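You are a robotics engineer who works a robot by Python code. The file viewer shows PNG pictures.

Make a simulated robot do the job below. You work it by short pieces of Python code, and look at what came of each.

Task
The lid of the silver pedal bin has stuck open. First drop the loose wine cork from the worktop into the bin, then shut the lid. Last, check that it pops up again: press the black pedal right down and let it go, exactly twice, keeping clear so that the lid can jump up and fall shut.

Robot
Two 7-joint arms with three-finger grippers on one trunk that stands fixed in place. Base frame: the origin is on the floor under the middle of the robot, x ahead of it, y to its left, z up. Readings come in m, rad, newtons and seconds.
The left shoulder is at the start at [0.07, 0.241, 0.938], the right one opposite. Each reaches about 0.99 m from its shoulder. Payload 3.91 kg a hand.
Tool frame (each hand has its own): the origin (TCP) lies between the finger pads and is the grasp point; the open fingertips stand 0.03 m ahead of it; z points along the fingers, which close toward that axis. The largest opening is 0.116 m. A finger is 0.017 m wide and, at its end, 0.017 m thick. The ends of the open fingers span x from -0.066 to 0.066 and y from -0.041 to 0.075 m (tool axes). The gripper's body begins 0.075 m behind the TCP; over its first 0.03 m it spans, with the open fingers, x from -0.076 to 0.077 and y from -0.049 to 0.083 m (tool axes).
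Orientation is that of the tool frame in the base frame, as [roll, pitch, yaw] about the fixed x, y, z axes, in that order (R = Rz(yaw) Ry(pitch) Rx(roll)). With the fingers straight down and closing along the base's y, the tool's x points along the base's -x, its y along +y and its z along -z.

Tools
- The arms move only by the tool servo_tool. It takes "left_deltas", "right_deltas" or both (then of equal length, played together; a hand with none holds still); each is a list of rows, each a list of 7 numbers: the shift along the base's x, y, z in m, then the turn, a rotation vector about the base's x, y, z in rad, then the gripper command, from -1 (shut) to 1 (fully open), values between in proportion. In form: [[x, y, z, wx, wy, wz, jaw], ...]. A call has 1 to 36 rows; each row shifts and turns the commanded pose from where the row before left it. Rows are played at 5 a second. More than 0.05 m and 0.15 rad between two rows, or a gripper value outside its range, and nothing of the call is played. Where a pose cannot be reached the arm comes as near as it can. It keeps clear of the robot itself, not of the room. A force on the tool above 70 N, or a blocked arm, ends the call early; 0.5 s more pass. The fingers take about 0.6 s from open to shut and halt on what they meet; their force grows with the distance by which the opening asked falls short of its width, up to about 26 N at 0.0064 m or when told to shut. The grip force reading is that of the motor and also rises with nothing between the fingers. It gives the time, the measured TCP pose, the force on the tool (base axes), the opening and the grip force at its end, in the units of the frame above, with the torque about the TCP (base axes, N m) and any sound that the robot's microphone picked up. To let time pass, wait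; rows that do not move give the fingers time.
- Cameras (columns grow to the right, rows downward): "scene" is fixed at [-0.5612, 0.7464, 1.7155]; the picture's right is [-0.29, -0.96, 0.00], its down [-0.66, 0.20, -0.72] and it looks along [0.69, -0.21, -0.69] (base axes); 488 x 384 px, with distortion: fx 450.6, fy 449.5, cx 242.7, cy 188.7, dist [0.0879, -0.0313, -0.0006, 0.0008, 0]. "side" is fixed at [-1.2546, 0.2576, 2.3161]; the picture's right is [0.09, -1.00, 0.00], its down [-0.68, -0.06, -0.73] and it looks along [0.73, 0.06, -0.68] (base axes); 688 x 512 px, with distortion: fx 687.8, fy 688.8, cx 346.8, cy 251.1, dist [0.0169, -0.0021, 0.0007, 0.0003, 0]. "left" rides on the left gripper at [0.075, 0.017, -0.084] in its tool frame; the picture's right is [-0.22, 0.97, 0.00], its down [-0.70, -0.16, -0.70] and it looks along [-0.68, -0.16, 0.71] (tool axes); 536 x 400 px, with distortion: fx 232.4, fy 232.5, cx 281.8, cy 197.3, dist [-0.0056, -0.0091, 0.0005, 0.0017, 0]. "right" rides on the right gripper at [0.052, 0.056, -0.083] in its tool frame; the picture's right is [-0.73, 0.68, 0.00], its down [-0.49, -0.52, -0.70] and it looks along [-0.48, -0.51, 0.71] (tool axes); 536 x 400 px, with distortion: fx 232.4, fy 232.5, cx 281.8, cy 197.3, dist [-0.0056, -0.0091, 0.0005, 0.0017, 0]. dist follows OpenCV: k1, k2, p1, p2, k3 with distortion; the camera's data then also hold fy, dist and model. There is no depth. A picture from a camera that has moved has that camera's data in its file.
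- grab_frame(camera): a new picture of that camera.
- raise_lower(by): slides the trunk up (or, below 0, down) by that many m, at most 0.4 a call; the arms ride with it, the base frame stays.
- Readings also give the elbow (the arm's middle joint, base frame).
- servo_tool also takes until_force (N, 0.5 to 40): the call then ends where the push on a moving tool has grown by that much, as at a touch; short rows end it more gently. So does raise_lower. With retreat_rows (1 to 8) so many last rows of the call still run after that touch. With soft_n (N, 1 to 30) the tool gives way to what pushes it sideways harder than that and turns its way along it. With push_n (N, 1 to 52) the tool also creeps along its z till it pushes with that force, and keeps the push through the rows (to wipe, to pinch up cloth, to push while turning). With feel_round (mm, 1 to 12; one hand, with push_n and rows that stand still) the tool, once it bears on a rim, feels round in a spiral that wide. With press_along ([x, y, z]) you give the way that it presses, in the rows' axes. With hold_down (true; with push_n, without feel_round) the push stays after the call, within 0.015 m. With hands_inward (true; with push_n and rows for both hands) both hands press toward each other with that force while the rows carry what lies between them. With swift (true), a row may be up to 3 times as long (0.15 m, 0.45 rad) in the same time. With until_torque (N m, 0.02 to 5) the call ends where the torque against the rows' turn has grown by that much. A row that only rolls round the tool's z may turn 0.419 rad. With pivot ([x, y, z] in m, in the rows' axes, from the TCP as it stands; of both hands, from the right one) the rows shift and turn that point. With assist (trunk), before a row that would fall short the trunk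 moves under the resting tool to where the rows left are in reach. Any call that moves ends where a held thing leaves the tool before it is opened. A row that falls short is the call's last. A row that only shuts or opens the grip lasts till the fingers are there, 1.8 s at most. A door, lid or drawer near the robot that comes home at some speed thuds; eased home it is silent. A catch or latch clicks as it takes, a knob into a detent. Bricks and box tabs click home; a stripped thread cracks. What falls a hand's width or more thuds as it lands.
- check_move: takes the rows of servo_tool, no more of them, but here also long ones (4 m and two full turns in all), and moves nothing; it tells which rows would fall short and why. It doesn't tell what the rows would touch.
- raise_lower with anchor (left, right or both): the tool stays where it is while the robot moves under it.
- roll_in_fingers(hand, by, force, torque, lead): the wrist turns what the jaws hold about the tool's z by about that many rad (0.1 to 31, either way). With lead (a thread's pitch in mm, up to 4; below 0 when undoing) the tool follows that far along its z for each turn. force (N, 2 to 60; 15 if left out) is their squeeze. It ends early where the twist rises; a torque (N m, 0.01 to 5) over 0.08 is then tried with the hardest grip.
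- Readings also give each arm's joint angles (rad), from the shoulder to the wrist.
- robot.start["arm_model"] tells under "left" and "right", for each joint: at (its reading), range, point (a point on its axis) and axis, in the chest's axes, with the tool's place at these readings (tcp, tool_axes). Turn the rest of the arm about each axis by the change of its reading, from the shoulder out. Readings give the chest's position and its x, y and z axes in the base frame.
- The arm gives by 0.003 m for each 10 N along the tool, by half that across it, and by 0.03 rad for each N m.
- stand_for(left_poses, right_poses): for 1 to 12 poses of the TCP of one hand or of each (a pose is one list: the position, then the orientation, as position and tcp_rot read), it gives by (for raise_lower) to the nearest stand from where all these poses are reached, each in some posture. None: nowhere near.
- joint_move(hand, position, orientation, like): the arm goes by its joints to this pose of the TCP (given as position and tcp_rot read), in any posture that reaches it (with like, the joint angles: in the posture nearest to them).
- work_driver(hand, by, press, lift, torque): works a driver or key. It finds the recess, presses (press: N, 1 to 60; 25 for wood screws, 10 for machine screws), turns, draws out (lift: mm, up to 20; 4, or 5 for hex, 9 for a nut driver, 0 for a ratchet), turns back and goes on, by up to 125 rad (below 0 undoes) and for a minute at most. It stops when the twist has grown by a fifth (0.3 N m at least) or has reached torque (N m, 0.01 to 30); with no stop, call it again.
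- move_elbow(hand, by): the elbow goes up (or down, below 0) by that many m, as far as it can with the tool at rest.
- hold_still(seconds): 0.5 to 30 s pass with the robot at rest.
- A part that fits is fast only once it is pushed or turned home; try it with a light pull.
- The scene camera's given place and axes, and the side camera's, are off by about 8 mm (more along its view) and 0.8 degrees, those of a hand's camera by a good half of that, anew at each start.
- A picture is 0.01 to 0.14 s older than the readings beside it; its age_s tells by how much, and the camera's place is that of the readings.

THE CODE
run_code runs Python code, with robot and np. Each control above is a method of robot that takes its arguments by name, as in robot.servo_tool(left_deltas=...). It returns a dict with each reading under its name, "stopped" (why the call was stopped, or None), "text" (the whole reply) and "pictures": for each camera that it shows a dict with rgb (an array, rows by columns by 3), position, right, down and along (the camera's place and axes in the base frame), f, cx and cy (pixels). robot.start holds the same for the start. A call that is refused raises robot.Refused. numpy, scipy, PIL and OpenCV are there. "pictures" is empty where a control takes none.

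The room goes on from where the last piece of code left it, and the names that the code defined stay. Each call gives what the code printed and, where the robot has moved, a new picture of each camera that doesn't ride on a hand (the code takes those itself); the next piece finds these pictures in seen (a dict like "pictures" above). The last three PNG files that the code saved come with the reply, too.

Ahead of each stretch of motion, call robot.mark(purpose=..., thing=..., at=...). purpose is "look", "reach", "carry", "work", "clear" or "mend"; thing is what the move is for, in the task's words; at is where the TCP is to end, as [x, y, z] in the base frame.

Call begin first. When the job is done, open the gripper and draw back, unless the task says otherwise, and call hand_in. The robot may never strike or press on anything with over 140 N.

Request:
begin()

```text
The code runs in /workdir/runs/start0.
time_s: 0.0
left_position: [0.4454, 0.5558, 1.2343]
left_tcp_rot: [3.14, 0.0, 3.141]
left_wrist_force: [-0.4, 0.2, 0.5]
left_torque: [0.0, 0.01, -0.05]
left_gripper_width: 0.1158
left_finger_force: 0.1
left_joint angles: [2.932, 0.206, -0.63, 0.89, 0.997, -2.567, 0.365]
left_elbow: [0.1692, 0.334, 1.284]
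right_position: [0.4345, 0.0209, 1.1597]
right_tcp_rot: [-3.141, -0.003, -3.141]
right_wrist_force: [0.4, 0.3, -0.1]
right_torque: [-0.01, 0.01, -0.01]
right_gripper_width: 0.1161
right_finger_force: 0.0
right_joint angles: [2.604, 0.264, 1.374, 1.36, 1.644, 2.372, -2.887]
right_elbow: [0.2635, -0.3046, 1.2471]
trunk travel left (down, up): [-0.475, 0.365]
chest position: [0.0033, 0.0017, 0.9386]
chest axes: [[1.0, 0.0, -0.003], [0.0, 1.0, -0.0013], [0.003, 0.0013, 1.0]]
at 0 s; pictures: scene, side
```

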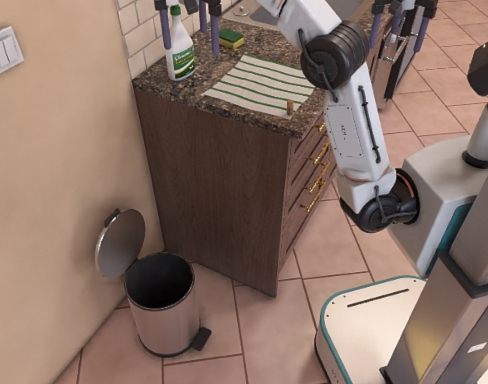

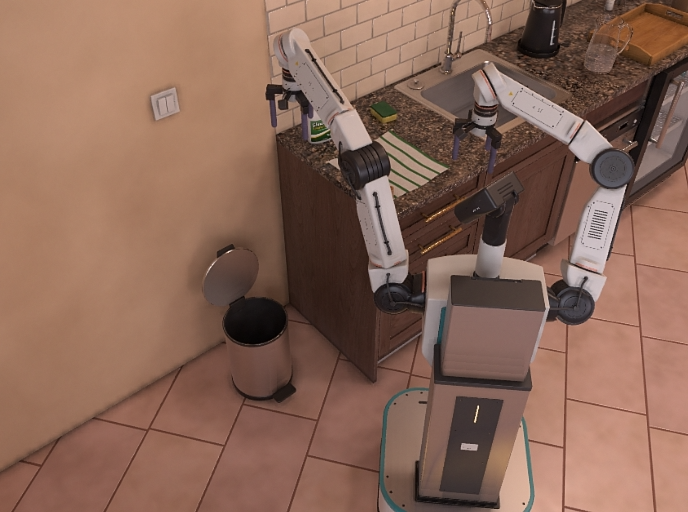

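```python
import cv2, numpy as np
from PIL import Image
print(robot.start.keys())
print(robot.start['arm_model'])
P0={}
for c in ['scene','side','left','right']:
    r=robot.grab_frame(camera=c)
    p=r['pictures'][c]
    P0[c]=p
    print(c,{k:v for k,v in p.items() if k!='rgb'})
def save(p,name,box=None,s=2):
    im=p['rgb'] if isinstance(p,dict) else p
    if box: im=im[box[1]:box[3],box[0]:box[2]]
    im=cv2.resize(im,None,fx=s,fy=s,interpolation=cv2.INTER_CUBIC)
    Image.fromarray(im).save(name)
save(P0['left'],'l.png');save(P0['right'],'r.png');save(P0['scene'],'sc.png',s=3)
```

```text
dict_keys(['stopped', 'text', 'time_s', 'left_position', 'left_tcp_rot', 'left_wrist_force', 'left_torque', 'left_gripper_width', 'left_finger_force', 'left_joint angles', 'left_elbow', 'right_position', 'right_tcp_rot', 'right_wrist_force', 'right_torque', 'right_gripper_width', 'right_finger_force', 'right_joint angles', 'right_elbow', 'trunk travel left (down, up)', 'chest position', 'chest axes', 'pictures', 'arm_model'])
{'left': {'at': [2.93268, 0.20525, -0.62919, 0.88977, 0.99606, -2.56703, 0.3646], 'range': [[-1.15192, 2.96706], [-0.40143, 2.56563], [-2.56563, 2.56563], [0.03491, 2.51327], [-2.86234, 2.86234], [-2.86234, 2.86234], [-3.00197, 3.00197]], 'point': [[0.0672, 0.1638, 0.0008], [0.0672, 0.2397, 0.0009], [0.0894, 0.2622, 0.1073], [0.1662, 0.3334, 0.3465], [0.2456, 0.3985, 0.4245], [0.437, 0.5511, 0.5264], [0.4373, 0.5512, 0.4714]], 'axis': [[0.0, -1.0, -0.0013], [-0.9789, -0.0003, 0.2045], [-0.2002, -0.2025, -0.9586], [-0.6098, 0.7916, -0.0399], [-0.7218, -0.5754, -0.3845], [-0.3119, -0.8099, 0.4968], [-0.0057, -0.002, 1.0]], 'slides': [False, False, False, False, False, False, False], 'tcp': [0.4383, 0.5515, 0.3014], 'tool_axes': [[-1.0, 0.0004, -0.0057], [0.0004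, 1.0, 0.002], [0.0057, 0.002, -1.0]]}, 'right': {'at': [2.60455, 0.2632, 1.37288, 1.35996, 1.64393, 2.3719, -2.88747], 'range': [[-1.15192, 2.96706], [-0.40143, 2.56563], [-2.56563, 2.56563], [0.03491, 2.51327], [-2.86234, 2.86234], [-2.86234, 2.86234], [-3.00197, 3.00197]], 'point': [[0.0672, -0.1663, 0.0003], [0.0672, -0.2423, 0.0002], [0.1217, -0.2713, 0.0925], [0.2588, -0.3082, 0.3117], [0.3217, -0.2143, 0.3737], [0.4265, 0.0166, 0.4511], [0.4268, 0.0167, 0.3961]], 'axis': [[0.0, -1.0, -0.0013], [0.8608, 0.0007, -0.509], [0.4914, -0.2613, 0.8308], [-0.8179, 0.1892, 0.5433], [0.3954, 0.8709, 0.292], [-0.2149, 0.8393, -0.4994], [0.0045, 0.0021, -1.0]], 'slides': [False, False, False, False, False, False, False], 'tcp': [0.4276, 0.0171, 0.2261], 'tool_axes': [[-1.0, 0.0006, -0.0045], [0.0006, 1.0, 0.0021], [0.0045, 0.0021, -1.0]]}}
scene {'position': array([-0.5612,  0.7464,  1.7155]), 'right': array([-0.295 , -0.9555,  0.    ]), 'down': array([-0.6612,  0.2042, -0.7218]), 'along': array([ 0.6897, -0.213 , -0.6921]), 'f': 450.6, 'cx': 242.7, 'cy': 188.7, 'fy': 449.5, 'dist': array([ 0.0879, -0.0313, -0.0006,  0.0008,  0.    ]), 'model': 'radial', 'age_s': 0.051}
side {'position': array([-1.2546,  0.2576,  2.3161]), 'right': array([ 0.0878, -0.9961,  0.    ]), 'down': array([-0.6793, -0.0599, -0.7314]), 'along': array([ 0.7286,  0.0642, -0.6819]), 'f': 687.8, 'cx': 346.8, 'cy': 251.1, 'fy': 688.8, 'dist': array([ 0.0169, -0.0021,  0.0007,  0.0003,  0.    ]), 'model': 'radial', 'age_s': 0.035}
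left {'position': array([0.3701, 0.5726, 1.3186]), 'right': array([ 0.225 ,  0.9743, -0.0018]), 'down': array([ 0.6974, -0.1597,  0.6987]), 'along': array([ 0.6805, -0.1583, -0.7154]), 'f': 232.4, 'cx': 281.8, 'cy': 197.3, 'fy': 232.5, 'dist': array([-0.0056, -0.0091,  0.0005,  0.0017,  0.    ]), 'model': 'radial', 'age_s': 0.032}
right {'position': array([0.3818, 0.0762, 1.2451]), 'right': array([7.334e-01, 6.799e-01, 4.000e-04]), 'down': array([ 0.4857, -0.5243,  0.6994]), 'along': array([ 0.4757, -0.5127, -0.7148]), 'f': 232.4, 'cx': 281.8, 'cy': 197.3, 'fy': 232.5, 'dist': array([-0.0056, -0.0091,  0.0005,  0.0017,  0.    ]), 'model': 'radial', 'age_s': 0.026}
at 0 s; pictures: l.png, r.png, sc.png
```

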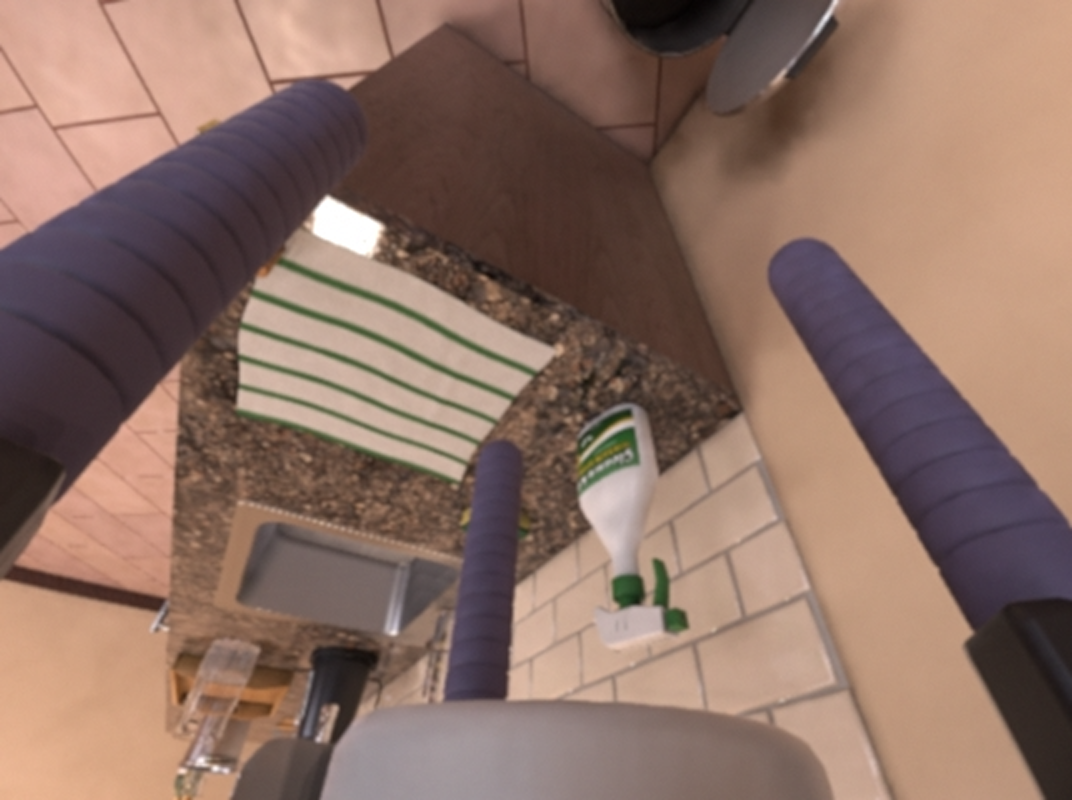

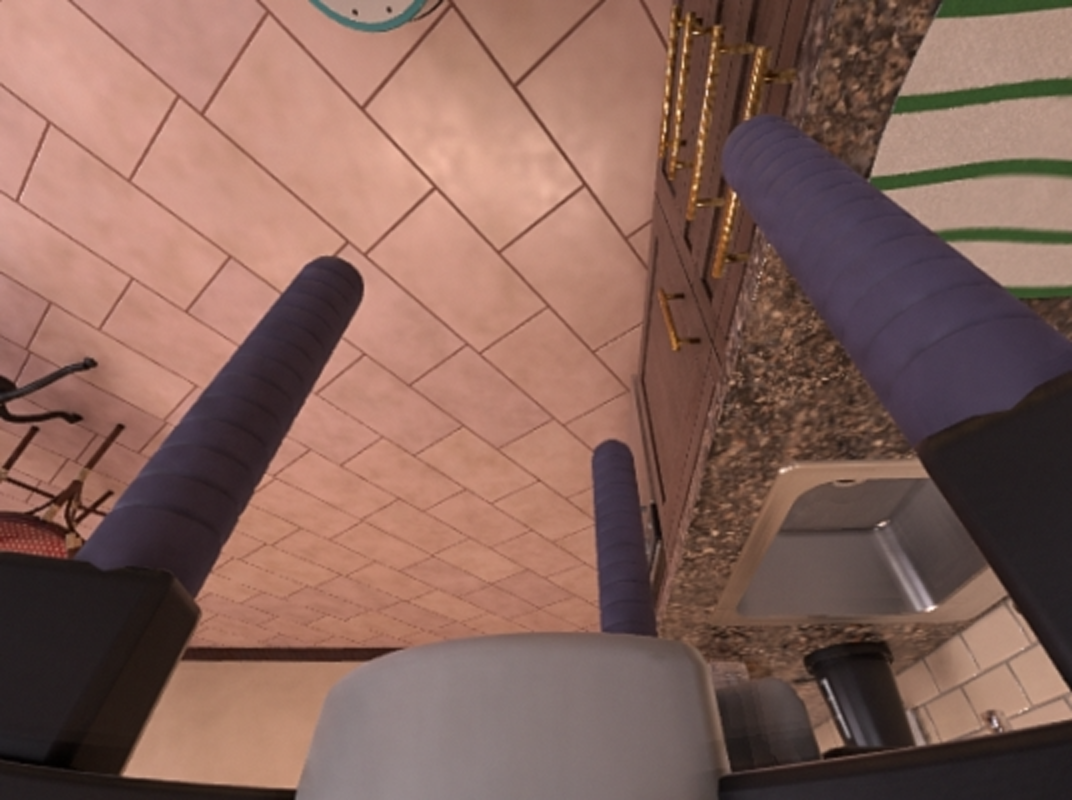

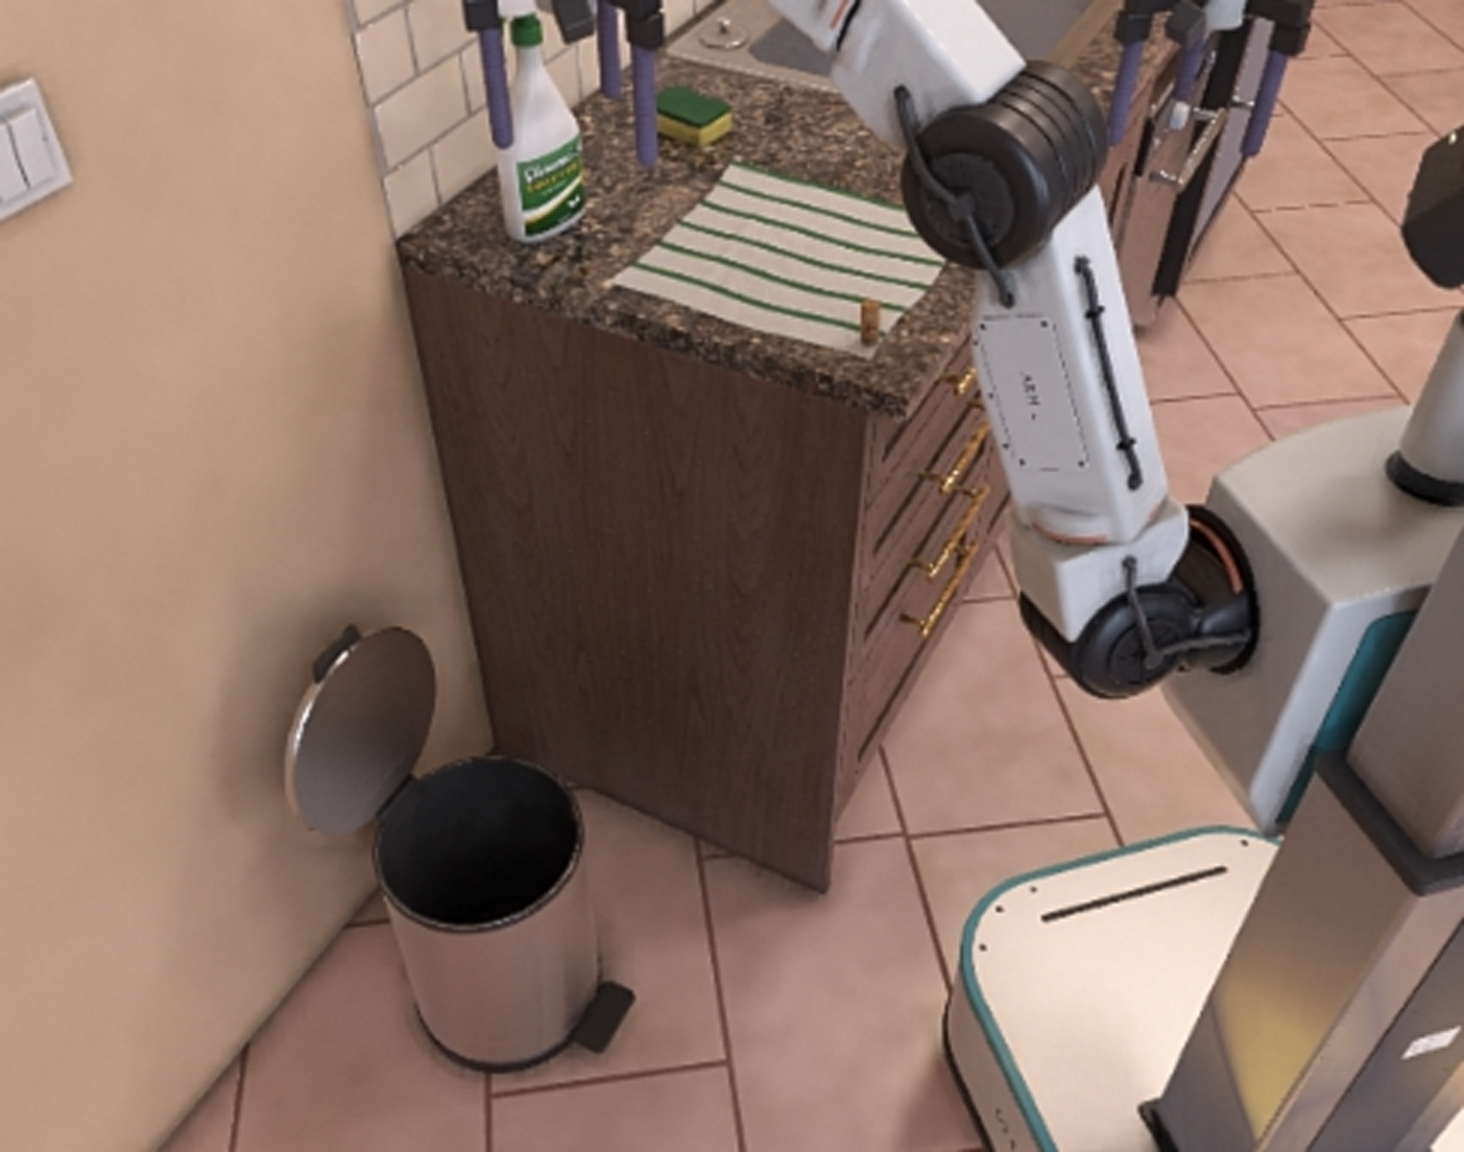

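```python
save(P0['scene'],'a.png',box=(80,190,240,380),s=6)
save(P0['side'],'b.png',box=(185,230,325,420),s=6)
save(P0['side'],'c.png',box=(250,90,490,280),s=5)
```

```text
at 0 s; pictures: a.png, b.png, c.png
```

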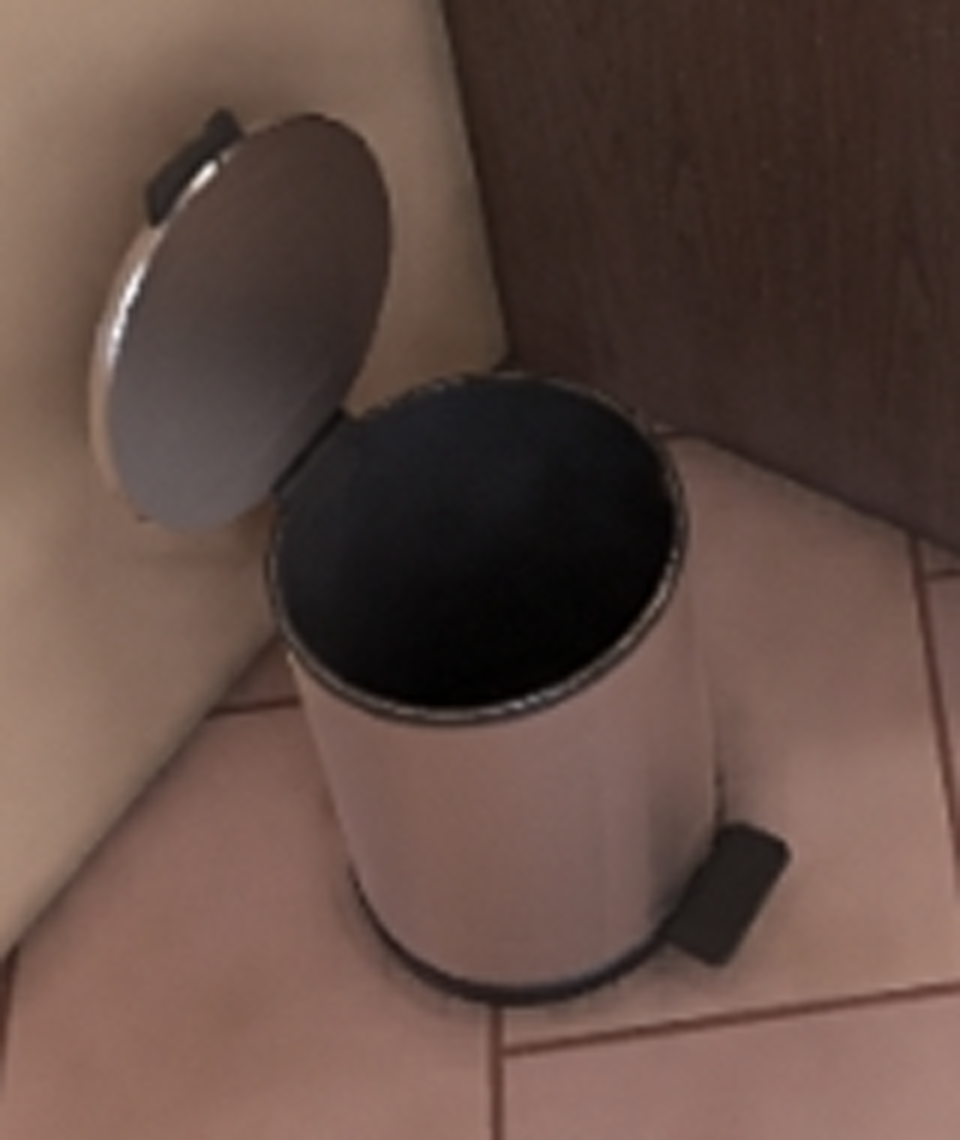

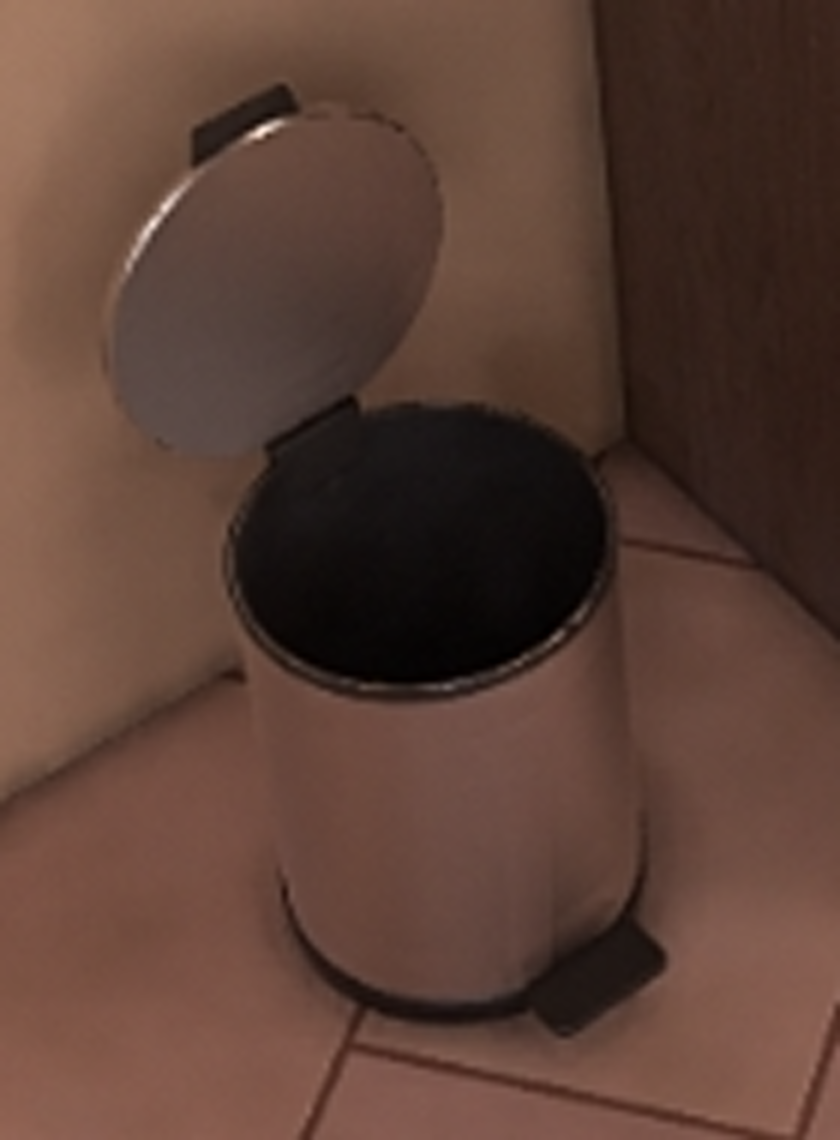

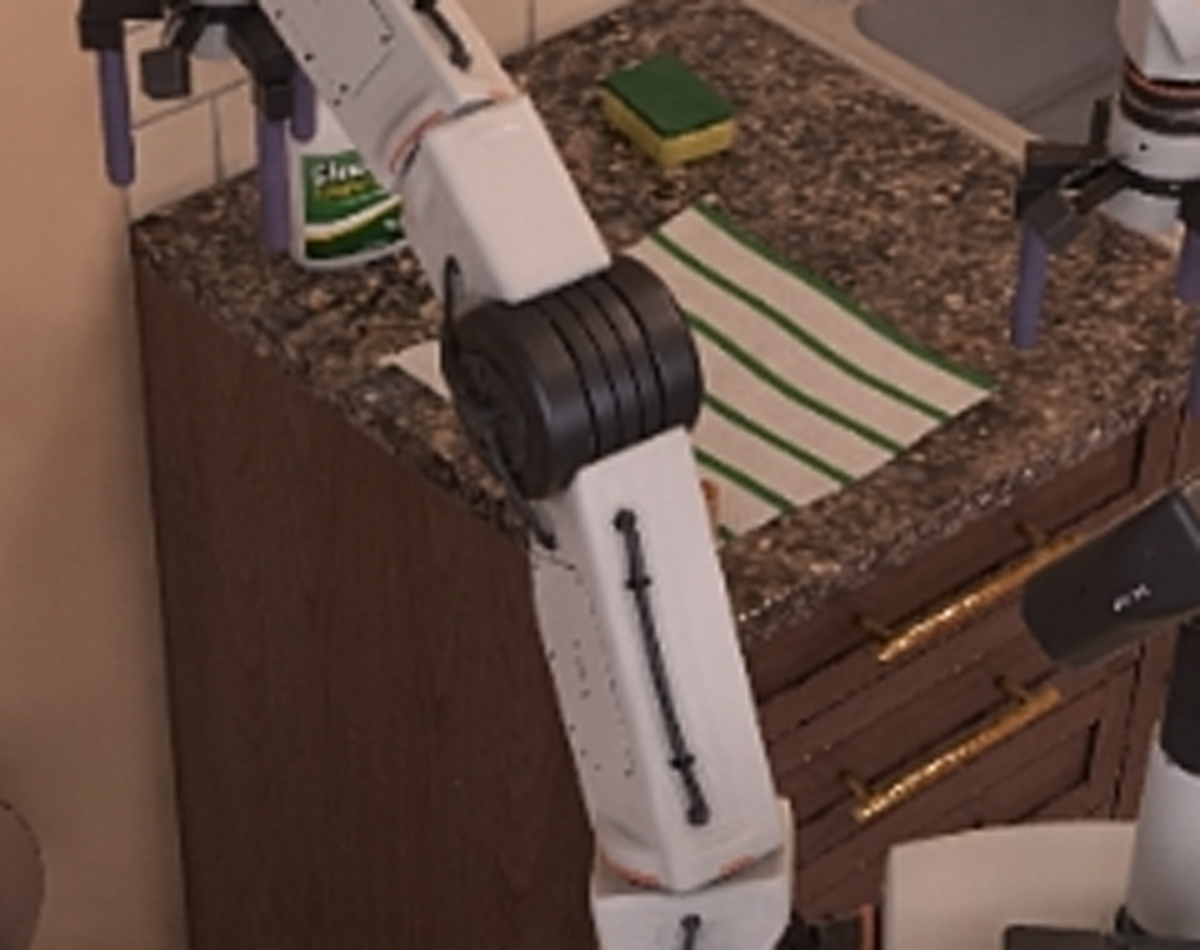

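```python
from scipy.spatial.transform import Rotation as Rot
from scipy.optimize import least_squares
def Kof(p): return np.array([[p['f'],0,p['cx']],[0,p.get('fy',p['f']),p['cy']],[0,0,1.]])
def Rof(p): return np.array([p['right'],p['down'],p['along']],float)
def ray(p,uv):
    n=cv2.undistortPoints(np.array([[uv]],float),Kof(p),np.array(p['dist'],float))[0,0]
    d=Rof(p).T@np.array([n[0],n[1],1]); return np.array(p['position'],float),d/np.linalg.norm(d)
def proj(p,X):
    X=np.atleast_2d(np.array(X,float)); c=(X-p['position'])@Rof(p).T
    uv,_=cv2.projectPoints(c,np.zeros(3),np.zeros(3),Kof(p),np.array(p['dist'],float)); return uv[:,0]
def onz(p,uv,z):
    o,d=ray(p,uv); return o+d*(z-o[2])/d[2]
def tri(*obs):
    A=np.zeros((3,3));b=np.zeros(3)
    for p,uv in obs:
        o,d=ray(p,uv);M=np.eye(3)-np.outer(d,d);A+=M;b+=M@o
    X=np.linalg.solve(A,b)
    return X.round(4),[np.round(proj(p,X)[0]-uv,1) for p,uv in obs]
def U(X,Y,box=(0,0),s=1): return (box[0]+(X+.5)/s-.5, box[1]+(Y+.5)/s-.5)
a=lambda X,Y:U(X,Y,(80,190),6); b=lambda X,Y:U(X,Y,(185,230),6); c=lambda X,Y:U(X,Y,(250,90),5)
s3=lambda X,Y:U(X,Y,(0,0),3); l2=lambda X,Y:U(X,Y,(0,0),2)
S,D,L,Rr=P0['scene'],P0['side'],P0['left'],P0['right']
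print('pedal c1',tri((S,a(722,968)),(D,b(565,1040))))
print('pedal c2',tri((S,a(793,853)),(D,b(668,962))))
print('pedal c3',tri((S,a(735,820)),(D,b(630,918))))
print('pedal c4',tri((S,a(665,935)),(D,b(528,992))))
print('tab1',tri((S,a(147,188)),(D,b(192,130))))
print('tab2',tri((S,a(222,108)),(D,b(286,84))))
print('hinge1',tri((S,a(277,487)),(D,b(267,445))))
print('hinge2',tri((S,a(340,408)),(D,b(354,397))))
print('rimc',tri((S,a(477,548)),(D,b(422,551))))
print('cab floor corner',tri((S,s3(828,893)),(D,(375,381)),(L,l2(447,24))), onz(S,s3(828,893),0),onz(D,(375,381),0),onz(L,l2(447,24),0))
print('wall floor corner',tri((S,a(510,358)),(D,b(628,440)),(L,l2(650,162))),onz(S,a(510,358),0),onz(D,b(628,440),0),onz(L,l2(650,162),0))
print('tile j',tri((S,a(497,1052)),(D,b(350,1043))),onz(S,a(497,1052),0),onz(D,b(350,1043),0))
print('top wall corner',tri((S,s3(398,243)),(D,c(132,225)),(L,l2(742,412))))
print('cloth c',tri((S,s3(610,283)),(D,c(385,360)),(L,l2(558,350))))
print('cloth c2',tri((S,s3(733,165)),(D,c(706,200)),(L,l2(460,484))))
print('wall',onz(S,a(10,950),0),onz(S,a(275,640),0),onz(D,(0,470),0),onz(D,b(0,800),0))
print('cork top',tri((S,s3(871,303)),(D,c(703,487))))
```

```text
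pedal c1 (array([0.2826, 0.6591, 0.0471]), [array([-0.1,  0.4]), array([ 0.3, -0.4])])
pedal c2 (array([0.3348, 0.598 , 0.0675]), [array([-0.1,  0.4]), array([ 0.3, -0.4])])
pedal c3 (array([0.3716, 0.6287, 0.0623]), [array([-0.1,  0.5]), array([ 0.3, -0.5])])
pedal c4 (array([0.3142, 0.6891, 0.0508]), [array([-0.1,  0.2]), array([ 0.2, -0.2])])
tab1 (array([0.5082, 0.8829, 0.6288]), [array([0. , 0.4]), array([ 0.1, -0.4])])
tab2 (array([0.5686, 0.8399, 0.6159]), [array([0.1, 0.7]), array([ 0.1, -0.6])])
hinge1 (array([0.4849, 0.861 , 0.3795]), [array([-0.1,  0.6]), array([ 0.3, -0.5])])
hinge2 (array([0.5451, 0.8186, 0.3643]), [array([-0. ,  0.6]), array([ 0.2, -0.5])])
rimc (array([0.4312, 0.7547, 0.3475]), [array([-0. ,  0.2]), array([ 0.1, -0.2])])
cab floor corner (array([0.431 , 0.2916, 0.0292]), [array([ 0., -0.]), array([-0.,  0.]), array([ 0., -0.])]) [0.4480126  0.28387859 0.        ] [0.45267924 0.29185562 0.        ] [0.43228126 0.28520277 0.        ]
wall floor corner (array([0.8161, 0.6989, 0.0426]), [array([1.1, 0.6]), array([ 0.1, -0.5]), array([0.9, 0.1])]) [0.85623501 0.70179283 0.        ] [0.85177437 0.7071266  0.        ] [0.82936232 0.69859945 0.        ]
tile j (array([0.2891, 0.8064, 0.0145]), [array([-0.1,  0.2]), array([ 0.2, -0.2])]) [0.29706261 0.80640664 0.        ] [0.2980857  0.81023249 0.        ]
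top wall corner (array([0.8297, 0.6979, 0.9225]), [array([1.4, 1.3]), array([ 0.4, -0.2]), array([2.4, 1.2])])
cloth c (array([0.6703, 0.4969, 0.9327]), [array([0.6, 0.9]), array([-0. , -0.9]), array([ 0.5, -0.2])])
cloth c2 (array([0.9047, 0.2874, 0.9175]), [array([0.4, 1.2]), array([-0.5,  0.1]), array([-0.2,  1.7])])
wall [0.46373463 1.09979853 0.        ] [6.49169769e-01 9.09027505e-01 2.22044605e-16] [-0.06178347  1.63977336  0.        ] [0.47533093 1.09416078 0.        ]
cork top (array([0.4937, 0.2731, 0.9737]), [array([0.3, 1. ]), array([-0. , -0.9])])
at 0 s; pictures: none, as the robot has not moved
```

```python
st=robot.start
def RM(rpy): return Rot.from_euler('xyz',rpy).as_matrix()
def tips(r,h,rad=0.0665,z=0.0215):
    R=RM(r[h+'_tcp_rot']);p=np.array(r[h+'_position'])
    return np.array([p+R@np.array([rad*np.cos(t),rad*np.sin(t),z]) for t in np.radians([90,210,330])])
def over(p,pts,name,box=None,s=4,lines=None):
    box=box or (0,0,p['rgb'].shape[1],p['rgb'].shape[0])
    im=cv2.resize(p['rgb'][box[1]:box[3],box[0]:box[2]],None,fx=s,fy=s,interpolation=cv2.INTER_CUBIC).copy()
    f=lambda uv:((uv-np.array(box[:2])+.5)*s-.5)
    if pts is not None:
        for uv in f(proj(p,pts)): cv2.circle(im,tuple(np.round(uv).astype(int)),3,(0,255,0),-1)
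    for ln in lines or []:
        cv2.polylines(im,[np.round(f(proj(p,ln))).astype(np.int32)],False,(0,255,255),1)
    Image.fromarray(im).save(name)
T=np.vstack([tips(st,'left'),tips(st,'right')])
print(T,proj(S,T),proj(D,T))
over(S,T,'a.png',box=(140,0,440,140),s=5)
over(D,T,'b.png',box=(250,60,520,200),s=5)
save(D,'c.png',box=(0,280,560,512),s=3)
```

```text
[[ 0.44543943  0.62233415  1.21290594]
 [ 0.50297099  0.52255016  1.21274707]
 [ 0.38778964  0.52261842  1.21274707]
 [ 0.43439598  0.0873872   1.13816069]
 [ 0.49204569 -0.01232864  1.13804703]
 [ 0.37686485 -0.0123969   1.13839258]] [[166.7277561   49.19350961]
 [202.40852905  33.23046177]
 [214.1305835   54.79856531]
 [368.01006926  48.78077731]
 [390.42802353  34.14332401]
 [413.2121694   52.62822802]] [[273.6900484  124.61090868]
 [310.02051206 115.72455516]
 [304.89073547 137.37745051]
 [454.94519815 157.22198207]
 [488.02633205 147.73805619]
 [490.5308947  170.56923836]]
at 0 s; pictures: a.png, b.png, c.png
```

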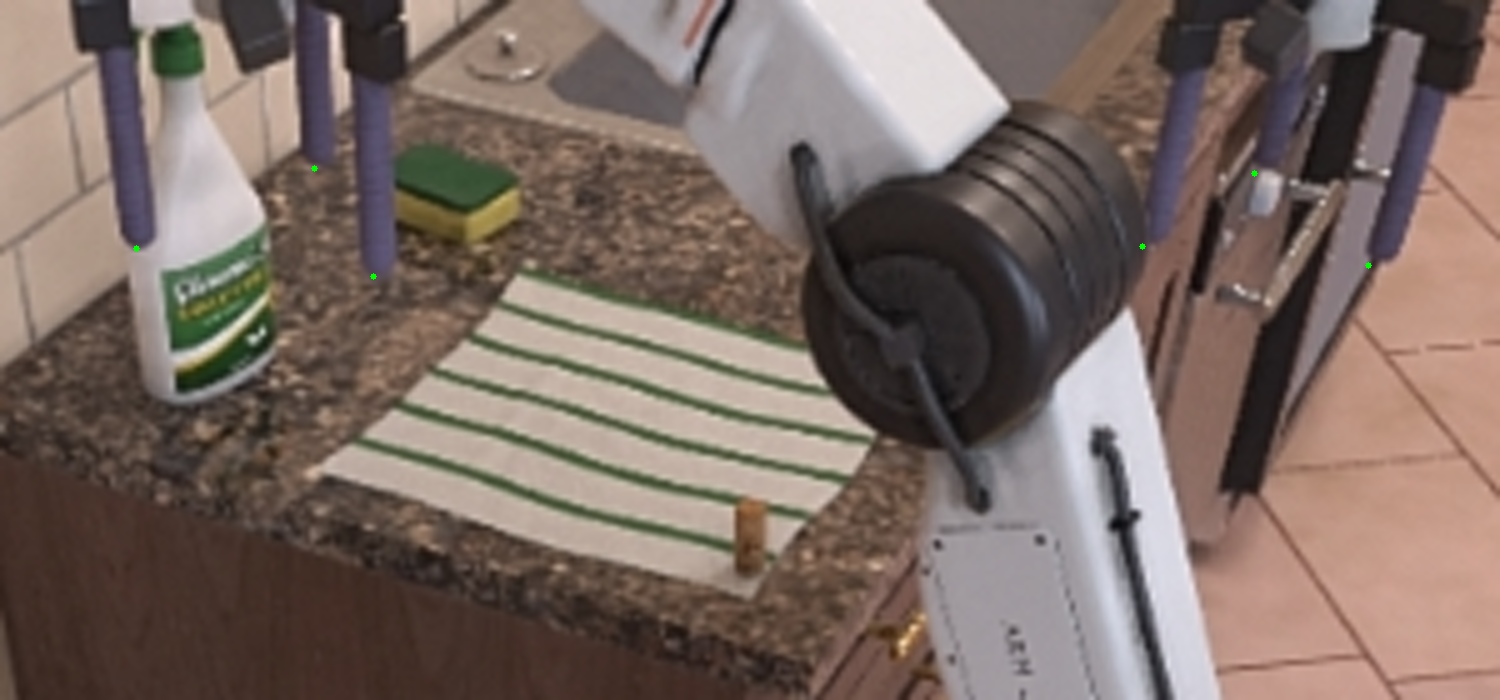

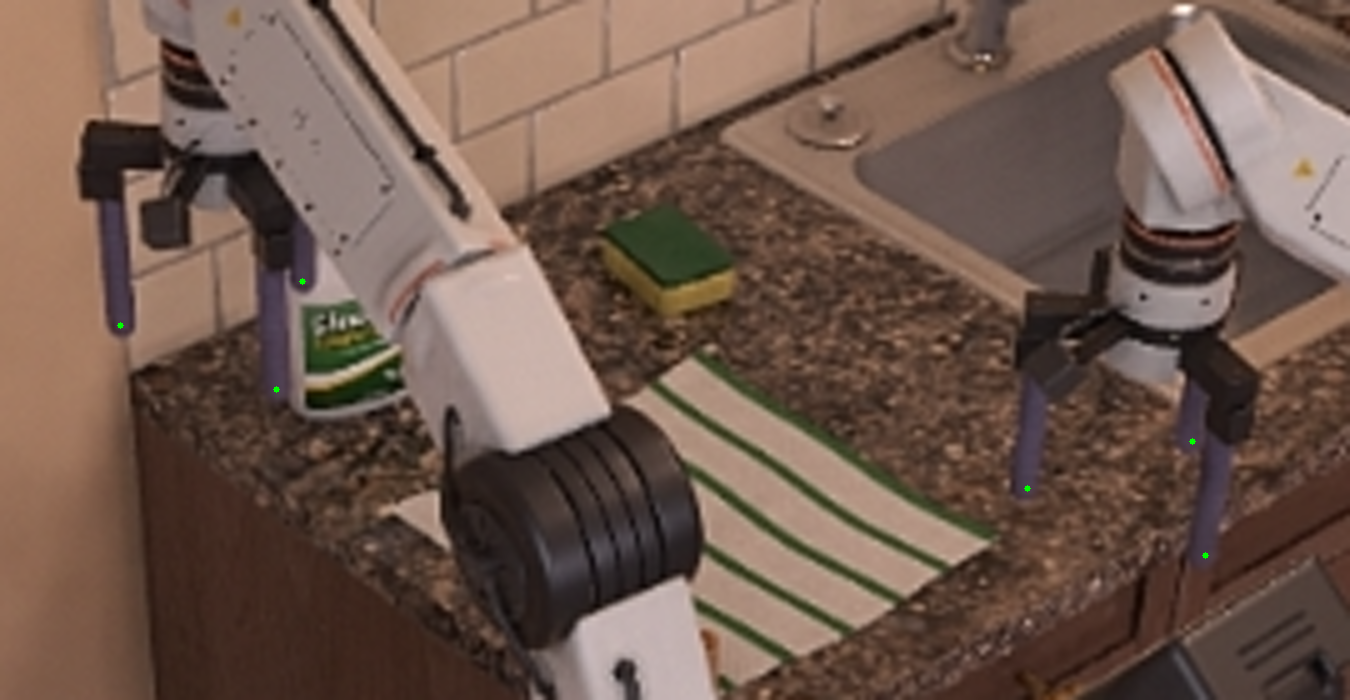

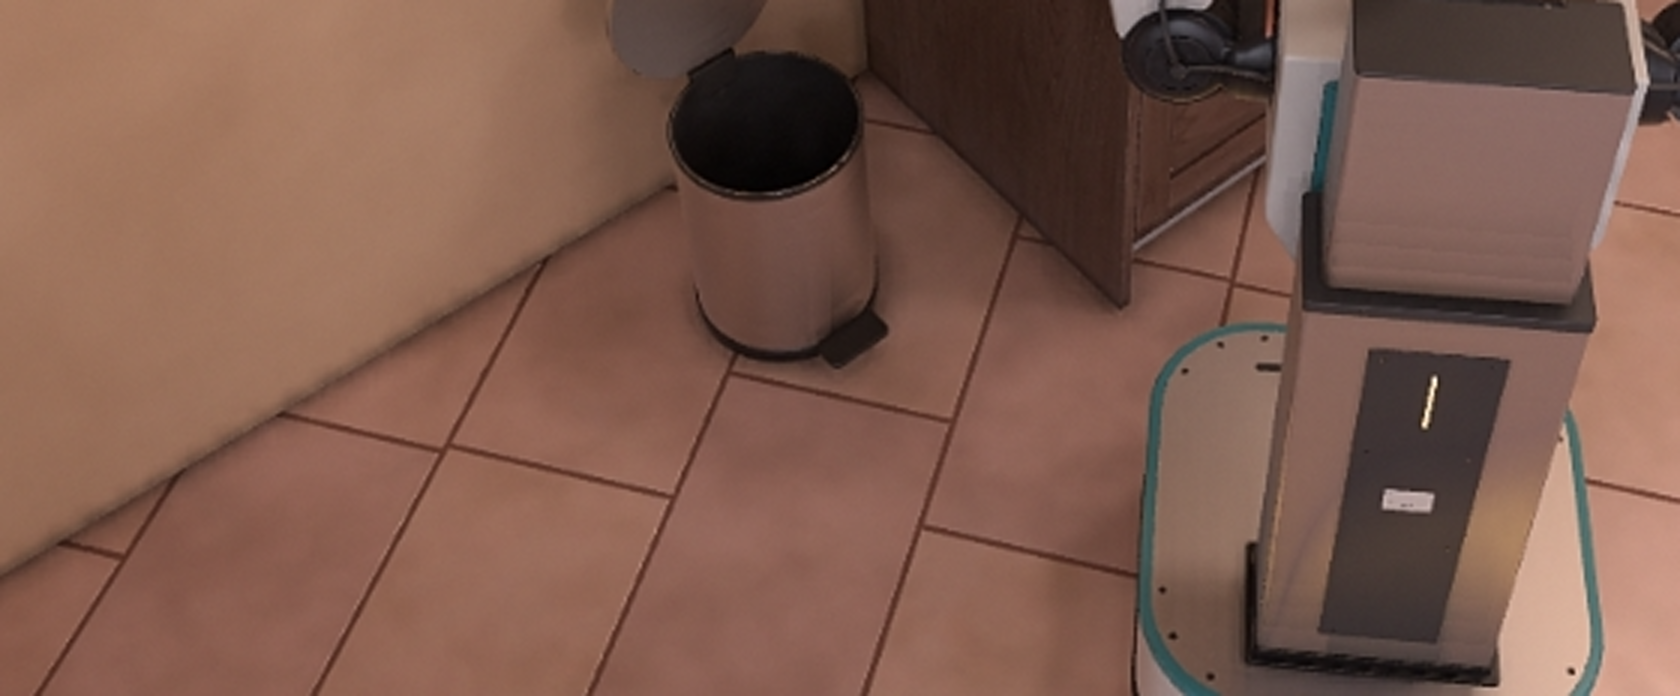

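```python
sa=lambda X,Y:U(X,Y,(140,0),5); sb=lambda X,Y:U(X,Y,(250,60),5); c3=lambda X,Y:U(X,Y,(0,280),3)
known=[('S',T[i],sa(*q)) for i,q in enumerate([(139,232),(317,151),(378,264),(1154,228),(1267,160),(1383,249)])]+\
      [('D',T[i],sb(*q)) for i,q in enumerate([(120,323),(302,278),(276,388),(1026,485),(1191,438),(1205,550)])]
free={'J1':(0,{'S':a(497,1052),'D':c3(731,373)}),
'J2':(0,{'S':s3(727,1062),'D':c3(949,421)}),
'J3':(0,{'S':s3(703,858),'D':c3(1015,237)}),
'J4':(0,{'S':s3(904,835),'D':c3(1231,277)}),
'cab':(0,{'S':s3(828,893),'D':c3(1124,309),'L':l2(447,24)}),
'wc':(0,{'S':a(510,358),'D':b(628,440),'L':l2(650,162)}),
'top':(None,{'S':s3(398,243),'D':c(132,225),'L':l2(742,412)}),
'cl1':(None,{'S':sa(312,473),'D':c(385,360),'L':l2(558,350)}),
'cl2':(None,{'S':sa(525,268),'D':c(706,200),'L':l2(460,484)}),
'cl3':(None,{'D':c(1000,386),'L':l2(236,412)}),
'tab1':(None,{'S':a(147,188),'D':b(192,130)}),
'tab2':(None,{'S':a(222,108),'D':b(286,84)}),
'p1':(None,{'S':a(722,968),'D':b(565,1040)}),
'p2':(None,{'S':a(793,853),'D':b(668,962)}),
'p3':(None,{'S':a(735,820),'D':b(630,918)}),
'p4':(None,{'S':a(665,935),'D':b(528,992)}),
'h1':(None,{'S':a(277,487),'D':b(267,445)}),
'h2':(None,{'S':a(340,408),'D':b(354,397)}),
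}
def adj(p,x):
    q=dict(p);R=Rot.from_rotvec(x[3:]).as_matrix();q['position']=np.array(p['position'])+x[:3]
    for k in['right','down','along']: q[k]=R@np.array(p[k])
    return q
base={'S':S,'D':D,'L':L}
keys=list(free)
X0=np.array([tri(*[(base[k],uv) for k,uv in free[n][1].items()])[0] for n in keys])
def cams(x): return {k:adj(base[k],x[6*i:6*i+6]) for i,k in enumerate('SDL')}
def res(x):
    C=cams(x);r=[]
    for k,X,uv in known: r+=list((proj(C[k],X)[0]-uv)/0.6)
    for i,n in enumerate(keys):
        X=x[18+3*i:21+3*i]
        for k,uv in free[n][1].items(): r+=list((proj(C[k],X)[0]-uv)/0.6)
        if free[n][0] is not None: r.append((X[2]-free[n][0])/0.002)
    for i,f in enumerate([1,1,.6]):
        r+=list(x[6*i:6*i+3]/(0.008*f))+list(x[6*i+3:6*i+6]/(0.01*f))
    return np.array(r)
sol=least_squares(res,np.r_[np.zeros(18),X0.ravel()],loss='soft_l1')
print(sol.cost,sol.x[:18].reshape(3,6).round(4))
C=cams(sol.x);cS,cD=sol.x[:6],sol.x[6:12];S2,D2,L2=C['S'],C['D'],C['L']
PT={n:sol.x[18+3*i:21+3*i] for i,n in enumerate(keys)}
for n in keys: print(n,PT[n].round(4),[ (proj(C[k],PT[n])[0]-uv).round(1) for k,uv in free[n][1].items()])
zt=PT['cl1'][2]
print('cork base',onz(S2,sa(749,566),zt),'top',onz(S2,sa(751,505),zt+.045))
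```

```text
9.963862608829004 [[ 0.0082 -0.0015 -0.0031  0.0033  0.0063  0.0012]
 [-0.0013  0.0007  0.005  -0.      0.0023 -0.0006]
 [ 0.0007  0.0068  0.0002  0.0014 -0.0061 -0.0019]]
J1 [ 2.902e-01  8.099e-01 -2.000e-04] [array([ 0.4, -0.1]), array([-0.5, -0.1])]
J2 [2.414e-01 5.083e-01 3.000e-04] [array([-0.5,  0.1]), array([0.6, 0.1])]
J3 [5.482e-01 4.514e-01 2.000e-04] [array([-0.5,  0.4]), array([ 0.6, -0.1])]
J4 [5.022e-01 1.489e-01 2.000e-04] [array([-0.2, -0.4]), array([0.1, 0.5])]
cab [ 4.398e-01  2.931e-01 -3.000e-04] [array([-0.2,  0.1]), array([ 0.1, -0.3]), array([-0.1, -0.2])]
wc [8.425e-01 7.070e-01 4.000e-04] [array([0.3, 0.1]), array([-0.2,  0.4]), array([0.2, 0.6])]
top [0.8496 0.7041 0.9062] [array([-0.1,  0. ]), array([-0.1, -0.2]), array([-0.1, -0.1])]
cl1 [0.6907 0.4991 0.9127] [array([0.6, 0.1]), array([ 0.1, -0.4]), array([ 0.4, -0.1])]
cl2 [0.9219 0.2855 0.9045] [array([-0. ,  0.6]), array([-0.1, -0.2]), array([-0.1,  0.2])]
cl3 [0.6935 0.074  0.9143] [array([ 0. , -0.1]), array([ 0. , -0.1])]
tab1 [0.5126 0.8864 0.6183] [array([-0. , -0.1]), array([-0. ,  0.1])]
tab2 [0.5754 0.8437 0.6031] [array([0. , 0.1]), array([ 0. , -0.1])]
p1 [0.2859 0.6628 0.031 ] [array([ 0. , -0.1]), array([-0. ,  0.1])]
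p2 [0.3392 0.6013 0.0501] [array([ 0. , -0.1]), array([-0.1,  0.1])]
p3 [0.3762 0.6323 0.0447] [array([-0.,  0.]), array([ 0., -0.])]
p4 [0.3175 0.6929 0.0349] [array([ 0.1, -0.3]), array([-0.2,  0.2])]
h1 [0.4893 0.865  0.3669] [array([-0. ,  0.1]), array([ 0.1, -0.1])]
h2 [0.5511 0.8228 0.3496] [array([-0. ,  0.1]), array([ 0., -0.])]
cork base [0.51106017 0.26905947 0.91270265] top [0.50979113 0.2718195  0.95770265]
at 0 s; pictures: none, as the robot has not moved
```

```python
def circ(cn,r,e1=(1,0,0),e2=(0,1,0),n=240):
    t=np.linspace(0,2*np.pi,n)[:,None];return np.array(cn)+r*(np.cos(t)*np.array(e1)+np.sin(t)*np.array(e2))
def dcurve(p,X,uvs):
    q=proj(p,X);out=[]
    for uv in uvs:
        A=q[:-1];B=q[1:];t=np.clip(((uv-A)*(B-A)).sum(1)/((B-A)**2).sum(1),0,1)
        out.append(np.linalg.norm(A+t[:,None]*(B-A)-uv,axis=1).min())
    return out
rimS=[a(*q) for q in[(267,580),(290,650),(350,703),(450,726),(550,710),(630,655),(680,570),(688,505),(650,425),(580,384),(500,371),(420,385)]]
rimD=[b(*q) for q in[(224,560),(245,625),(310,680),(400,700),(500,680),(580,630),(618,560),(605,480),(550,428),(480,405),(410,402)]]
footS=[a(*q) for q in[(352,880),(385,945),(440,988),(510,1005),(580,995),(640,962)]]
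footD=[b(*q) for q in[(282,900),(305,965),(360,1008),(430,1023),(500,1015),(643,890)]]
def rb(x):
    X=circ((x[0],x[1],x[2]),x[3]);F=circ((x[0],x[1],0.002),x[4])
    return dcurve(S2,X,rimS)+dcurve(D2,X,rimD)+dcurve(S2,F,footS)+dcurve(D2,F,footD)
s=least_squares(rb,[.44,.76,.33,.11,.11]);print(s.x,np.round(s.fun,1));B=s.x
lidS=[a(*q) for q in[(310,114),(365,145),(391,230),(375,330),(335,410),(260,500),(195,530),(135,505),(108,420),(118,330),(160,240),(235,150)]]
lidD=[b(*q) for q in[(340,113),(410,135),(442,210),(425,305),(365,390),(260,452),(200,460),(140,425),(115,340),(140,250),(200,170),(270,128)]]
def lidc(x):
    u=np.array([np.cos(x[4]),np.sin(x[4]),0]);w=np.array([-u[1],u[0],0]);e=u*np.cos(x[5])+np.array([0,0,1])*np.sin(x[5])
    return circ(x[:3],x[3],e,w),u,w,e
def rl(x):
    X=lidc(x)[0];return dcurve(S2,X,lidS)+dcurve(D2,X,lidD)
s=least_squares(rl,[.53,.85,.47,.11,np.radians(-135),np.radians(100)]);print(s.x,np.degrees(s.x[4:]),np.round(s.fun,1));LD=s.x
print('wall',[onz(p,uv,0).round(3) for p,uv in[(S2,a(10,950)),(S2,a(275,640)),(D2,c3(0,580)),(D2,c3(280,410)),(D2,c3(545,260))]])
for z in(.03,.04):
    print('pedal',z,[onz(S2,free[k][1]['S'],z).round(3) for k in['p1','p2','p3','p4']],[onz(D2,free[k][1]['D'],z).round(3) for k in['p1','p2','p3','p4']])
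print('top front corner',onz(S2,s3(905,398),.91),'front edge',onz(D2,c(745,625),.91),onz(D2,c(1150,400),.91))
print('base',[tri((S2,s3(*p1)),(D2,c3(*p2))) for p1,p2 in[((983,947),(1185,371)),((1000,909),(1220,345)),((1034,889),(1264,338))]])
print('bottle',onz(S2,sa(205,380),.91))
over(S2,None,'a.png',(80,190,240,380),6,[circ(B[:3],B[3]),circ((B[0],B[1],0),B[4]),lidc(LD)[0]])
over(D2,None,'b.png',(185,230,325,420),6,[circ(B[:3],B[3]),circ((B[0],B[1],0),B[4]),lidc(LD)[0]])
```

```text
[0.4366297  0.75679918 0.34007942 0.1250454  0.12607707] [0.4 0.4 0.1 0.1 1.  0.5 0.1 0.2 0.4 0.  0.2 0.3 0.  0.6 0.3 0.1 0.3 0.1
 0.  0.1 0.1 0.2 0.1 0.5 0.2 0.2 0.  0.1 0.3 0.3 0.7 0.6 0.1 0.7 0.7]
[ 0.5354853   0.85308693  0.46411898  0.12464688 -2.31798837  1.64093024] [-132.81095046   94.018377  ] [0.5 0.1 0.1 0.1 0.5 0.1 0.2 0.  0.  0.3 0.4 0.3 0.3 0.  0.3 0.2 0.2 0.1
 0.3 0.4 0.2 0.2 0.6 0. ]
wall [array([0.456, 1.103, 0.   ]), array([0.639, 0.914, 0.   ]), array([-0.078,  1.637,  0.   ]), array([0.184, 1.383, 0.   ]), array([0.451, 1.103, 0.   ])]
pedal 0.03 [array([0.286, 0.663, 0.03 ]), array([0.35, 0.6 , 0.03]), array([0.384, 0.631, 0.03 ]), array([0.319, 0.693, 0.03 ])] [array([0.287, 0.663, 0.03 ]), array([0.354, 0.604, 0.03 ]), array([0.387, 0.635, 0.03 ]), array([0.322, 0.693, 0.03 ])]
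pedal 0.04 [array([0.281, 0.663, 0.04 ]), array([0.344, 0.601, 0.04 ]), array([0.379, 0.632, 0.04 ]), array([0.314, 0.694, 0.04 ])] [array([0.28 , 0.661, 0.04 ]), array([0.347, 0.603, 0.04 ]), array([0.38 , 0.633, 0.04 ]), array([0.315, 0.691, 0.04 ])]
top front corner [0.41188459 0.27016433 0.91      ] front edge [0.42811689 0.2404268  0.91      ] [ 0.69158475 -0.02857628  0.91      ]
base [(array([0.1645, 0.2125, 0.2638]), [array([-0. ,  0.2]), array([ 0.1, -0.2])]), (array([0.2035, 0.1722, 0.2661]), [array([-0. ,  0.3]), array([ 0.2, -0.3])]), (array([0.2173, 0.1204, 0.2664]), [array([-0. ,  0.2]), array([ 0.1, -0.2])])]
bottle [0.82948544 0.54288243 0.91      ]
at 0 s; pictures: a.png, b.png
```

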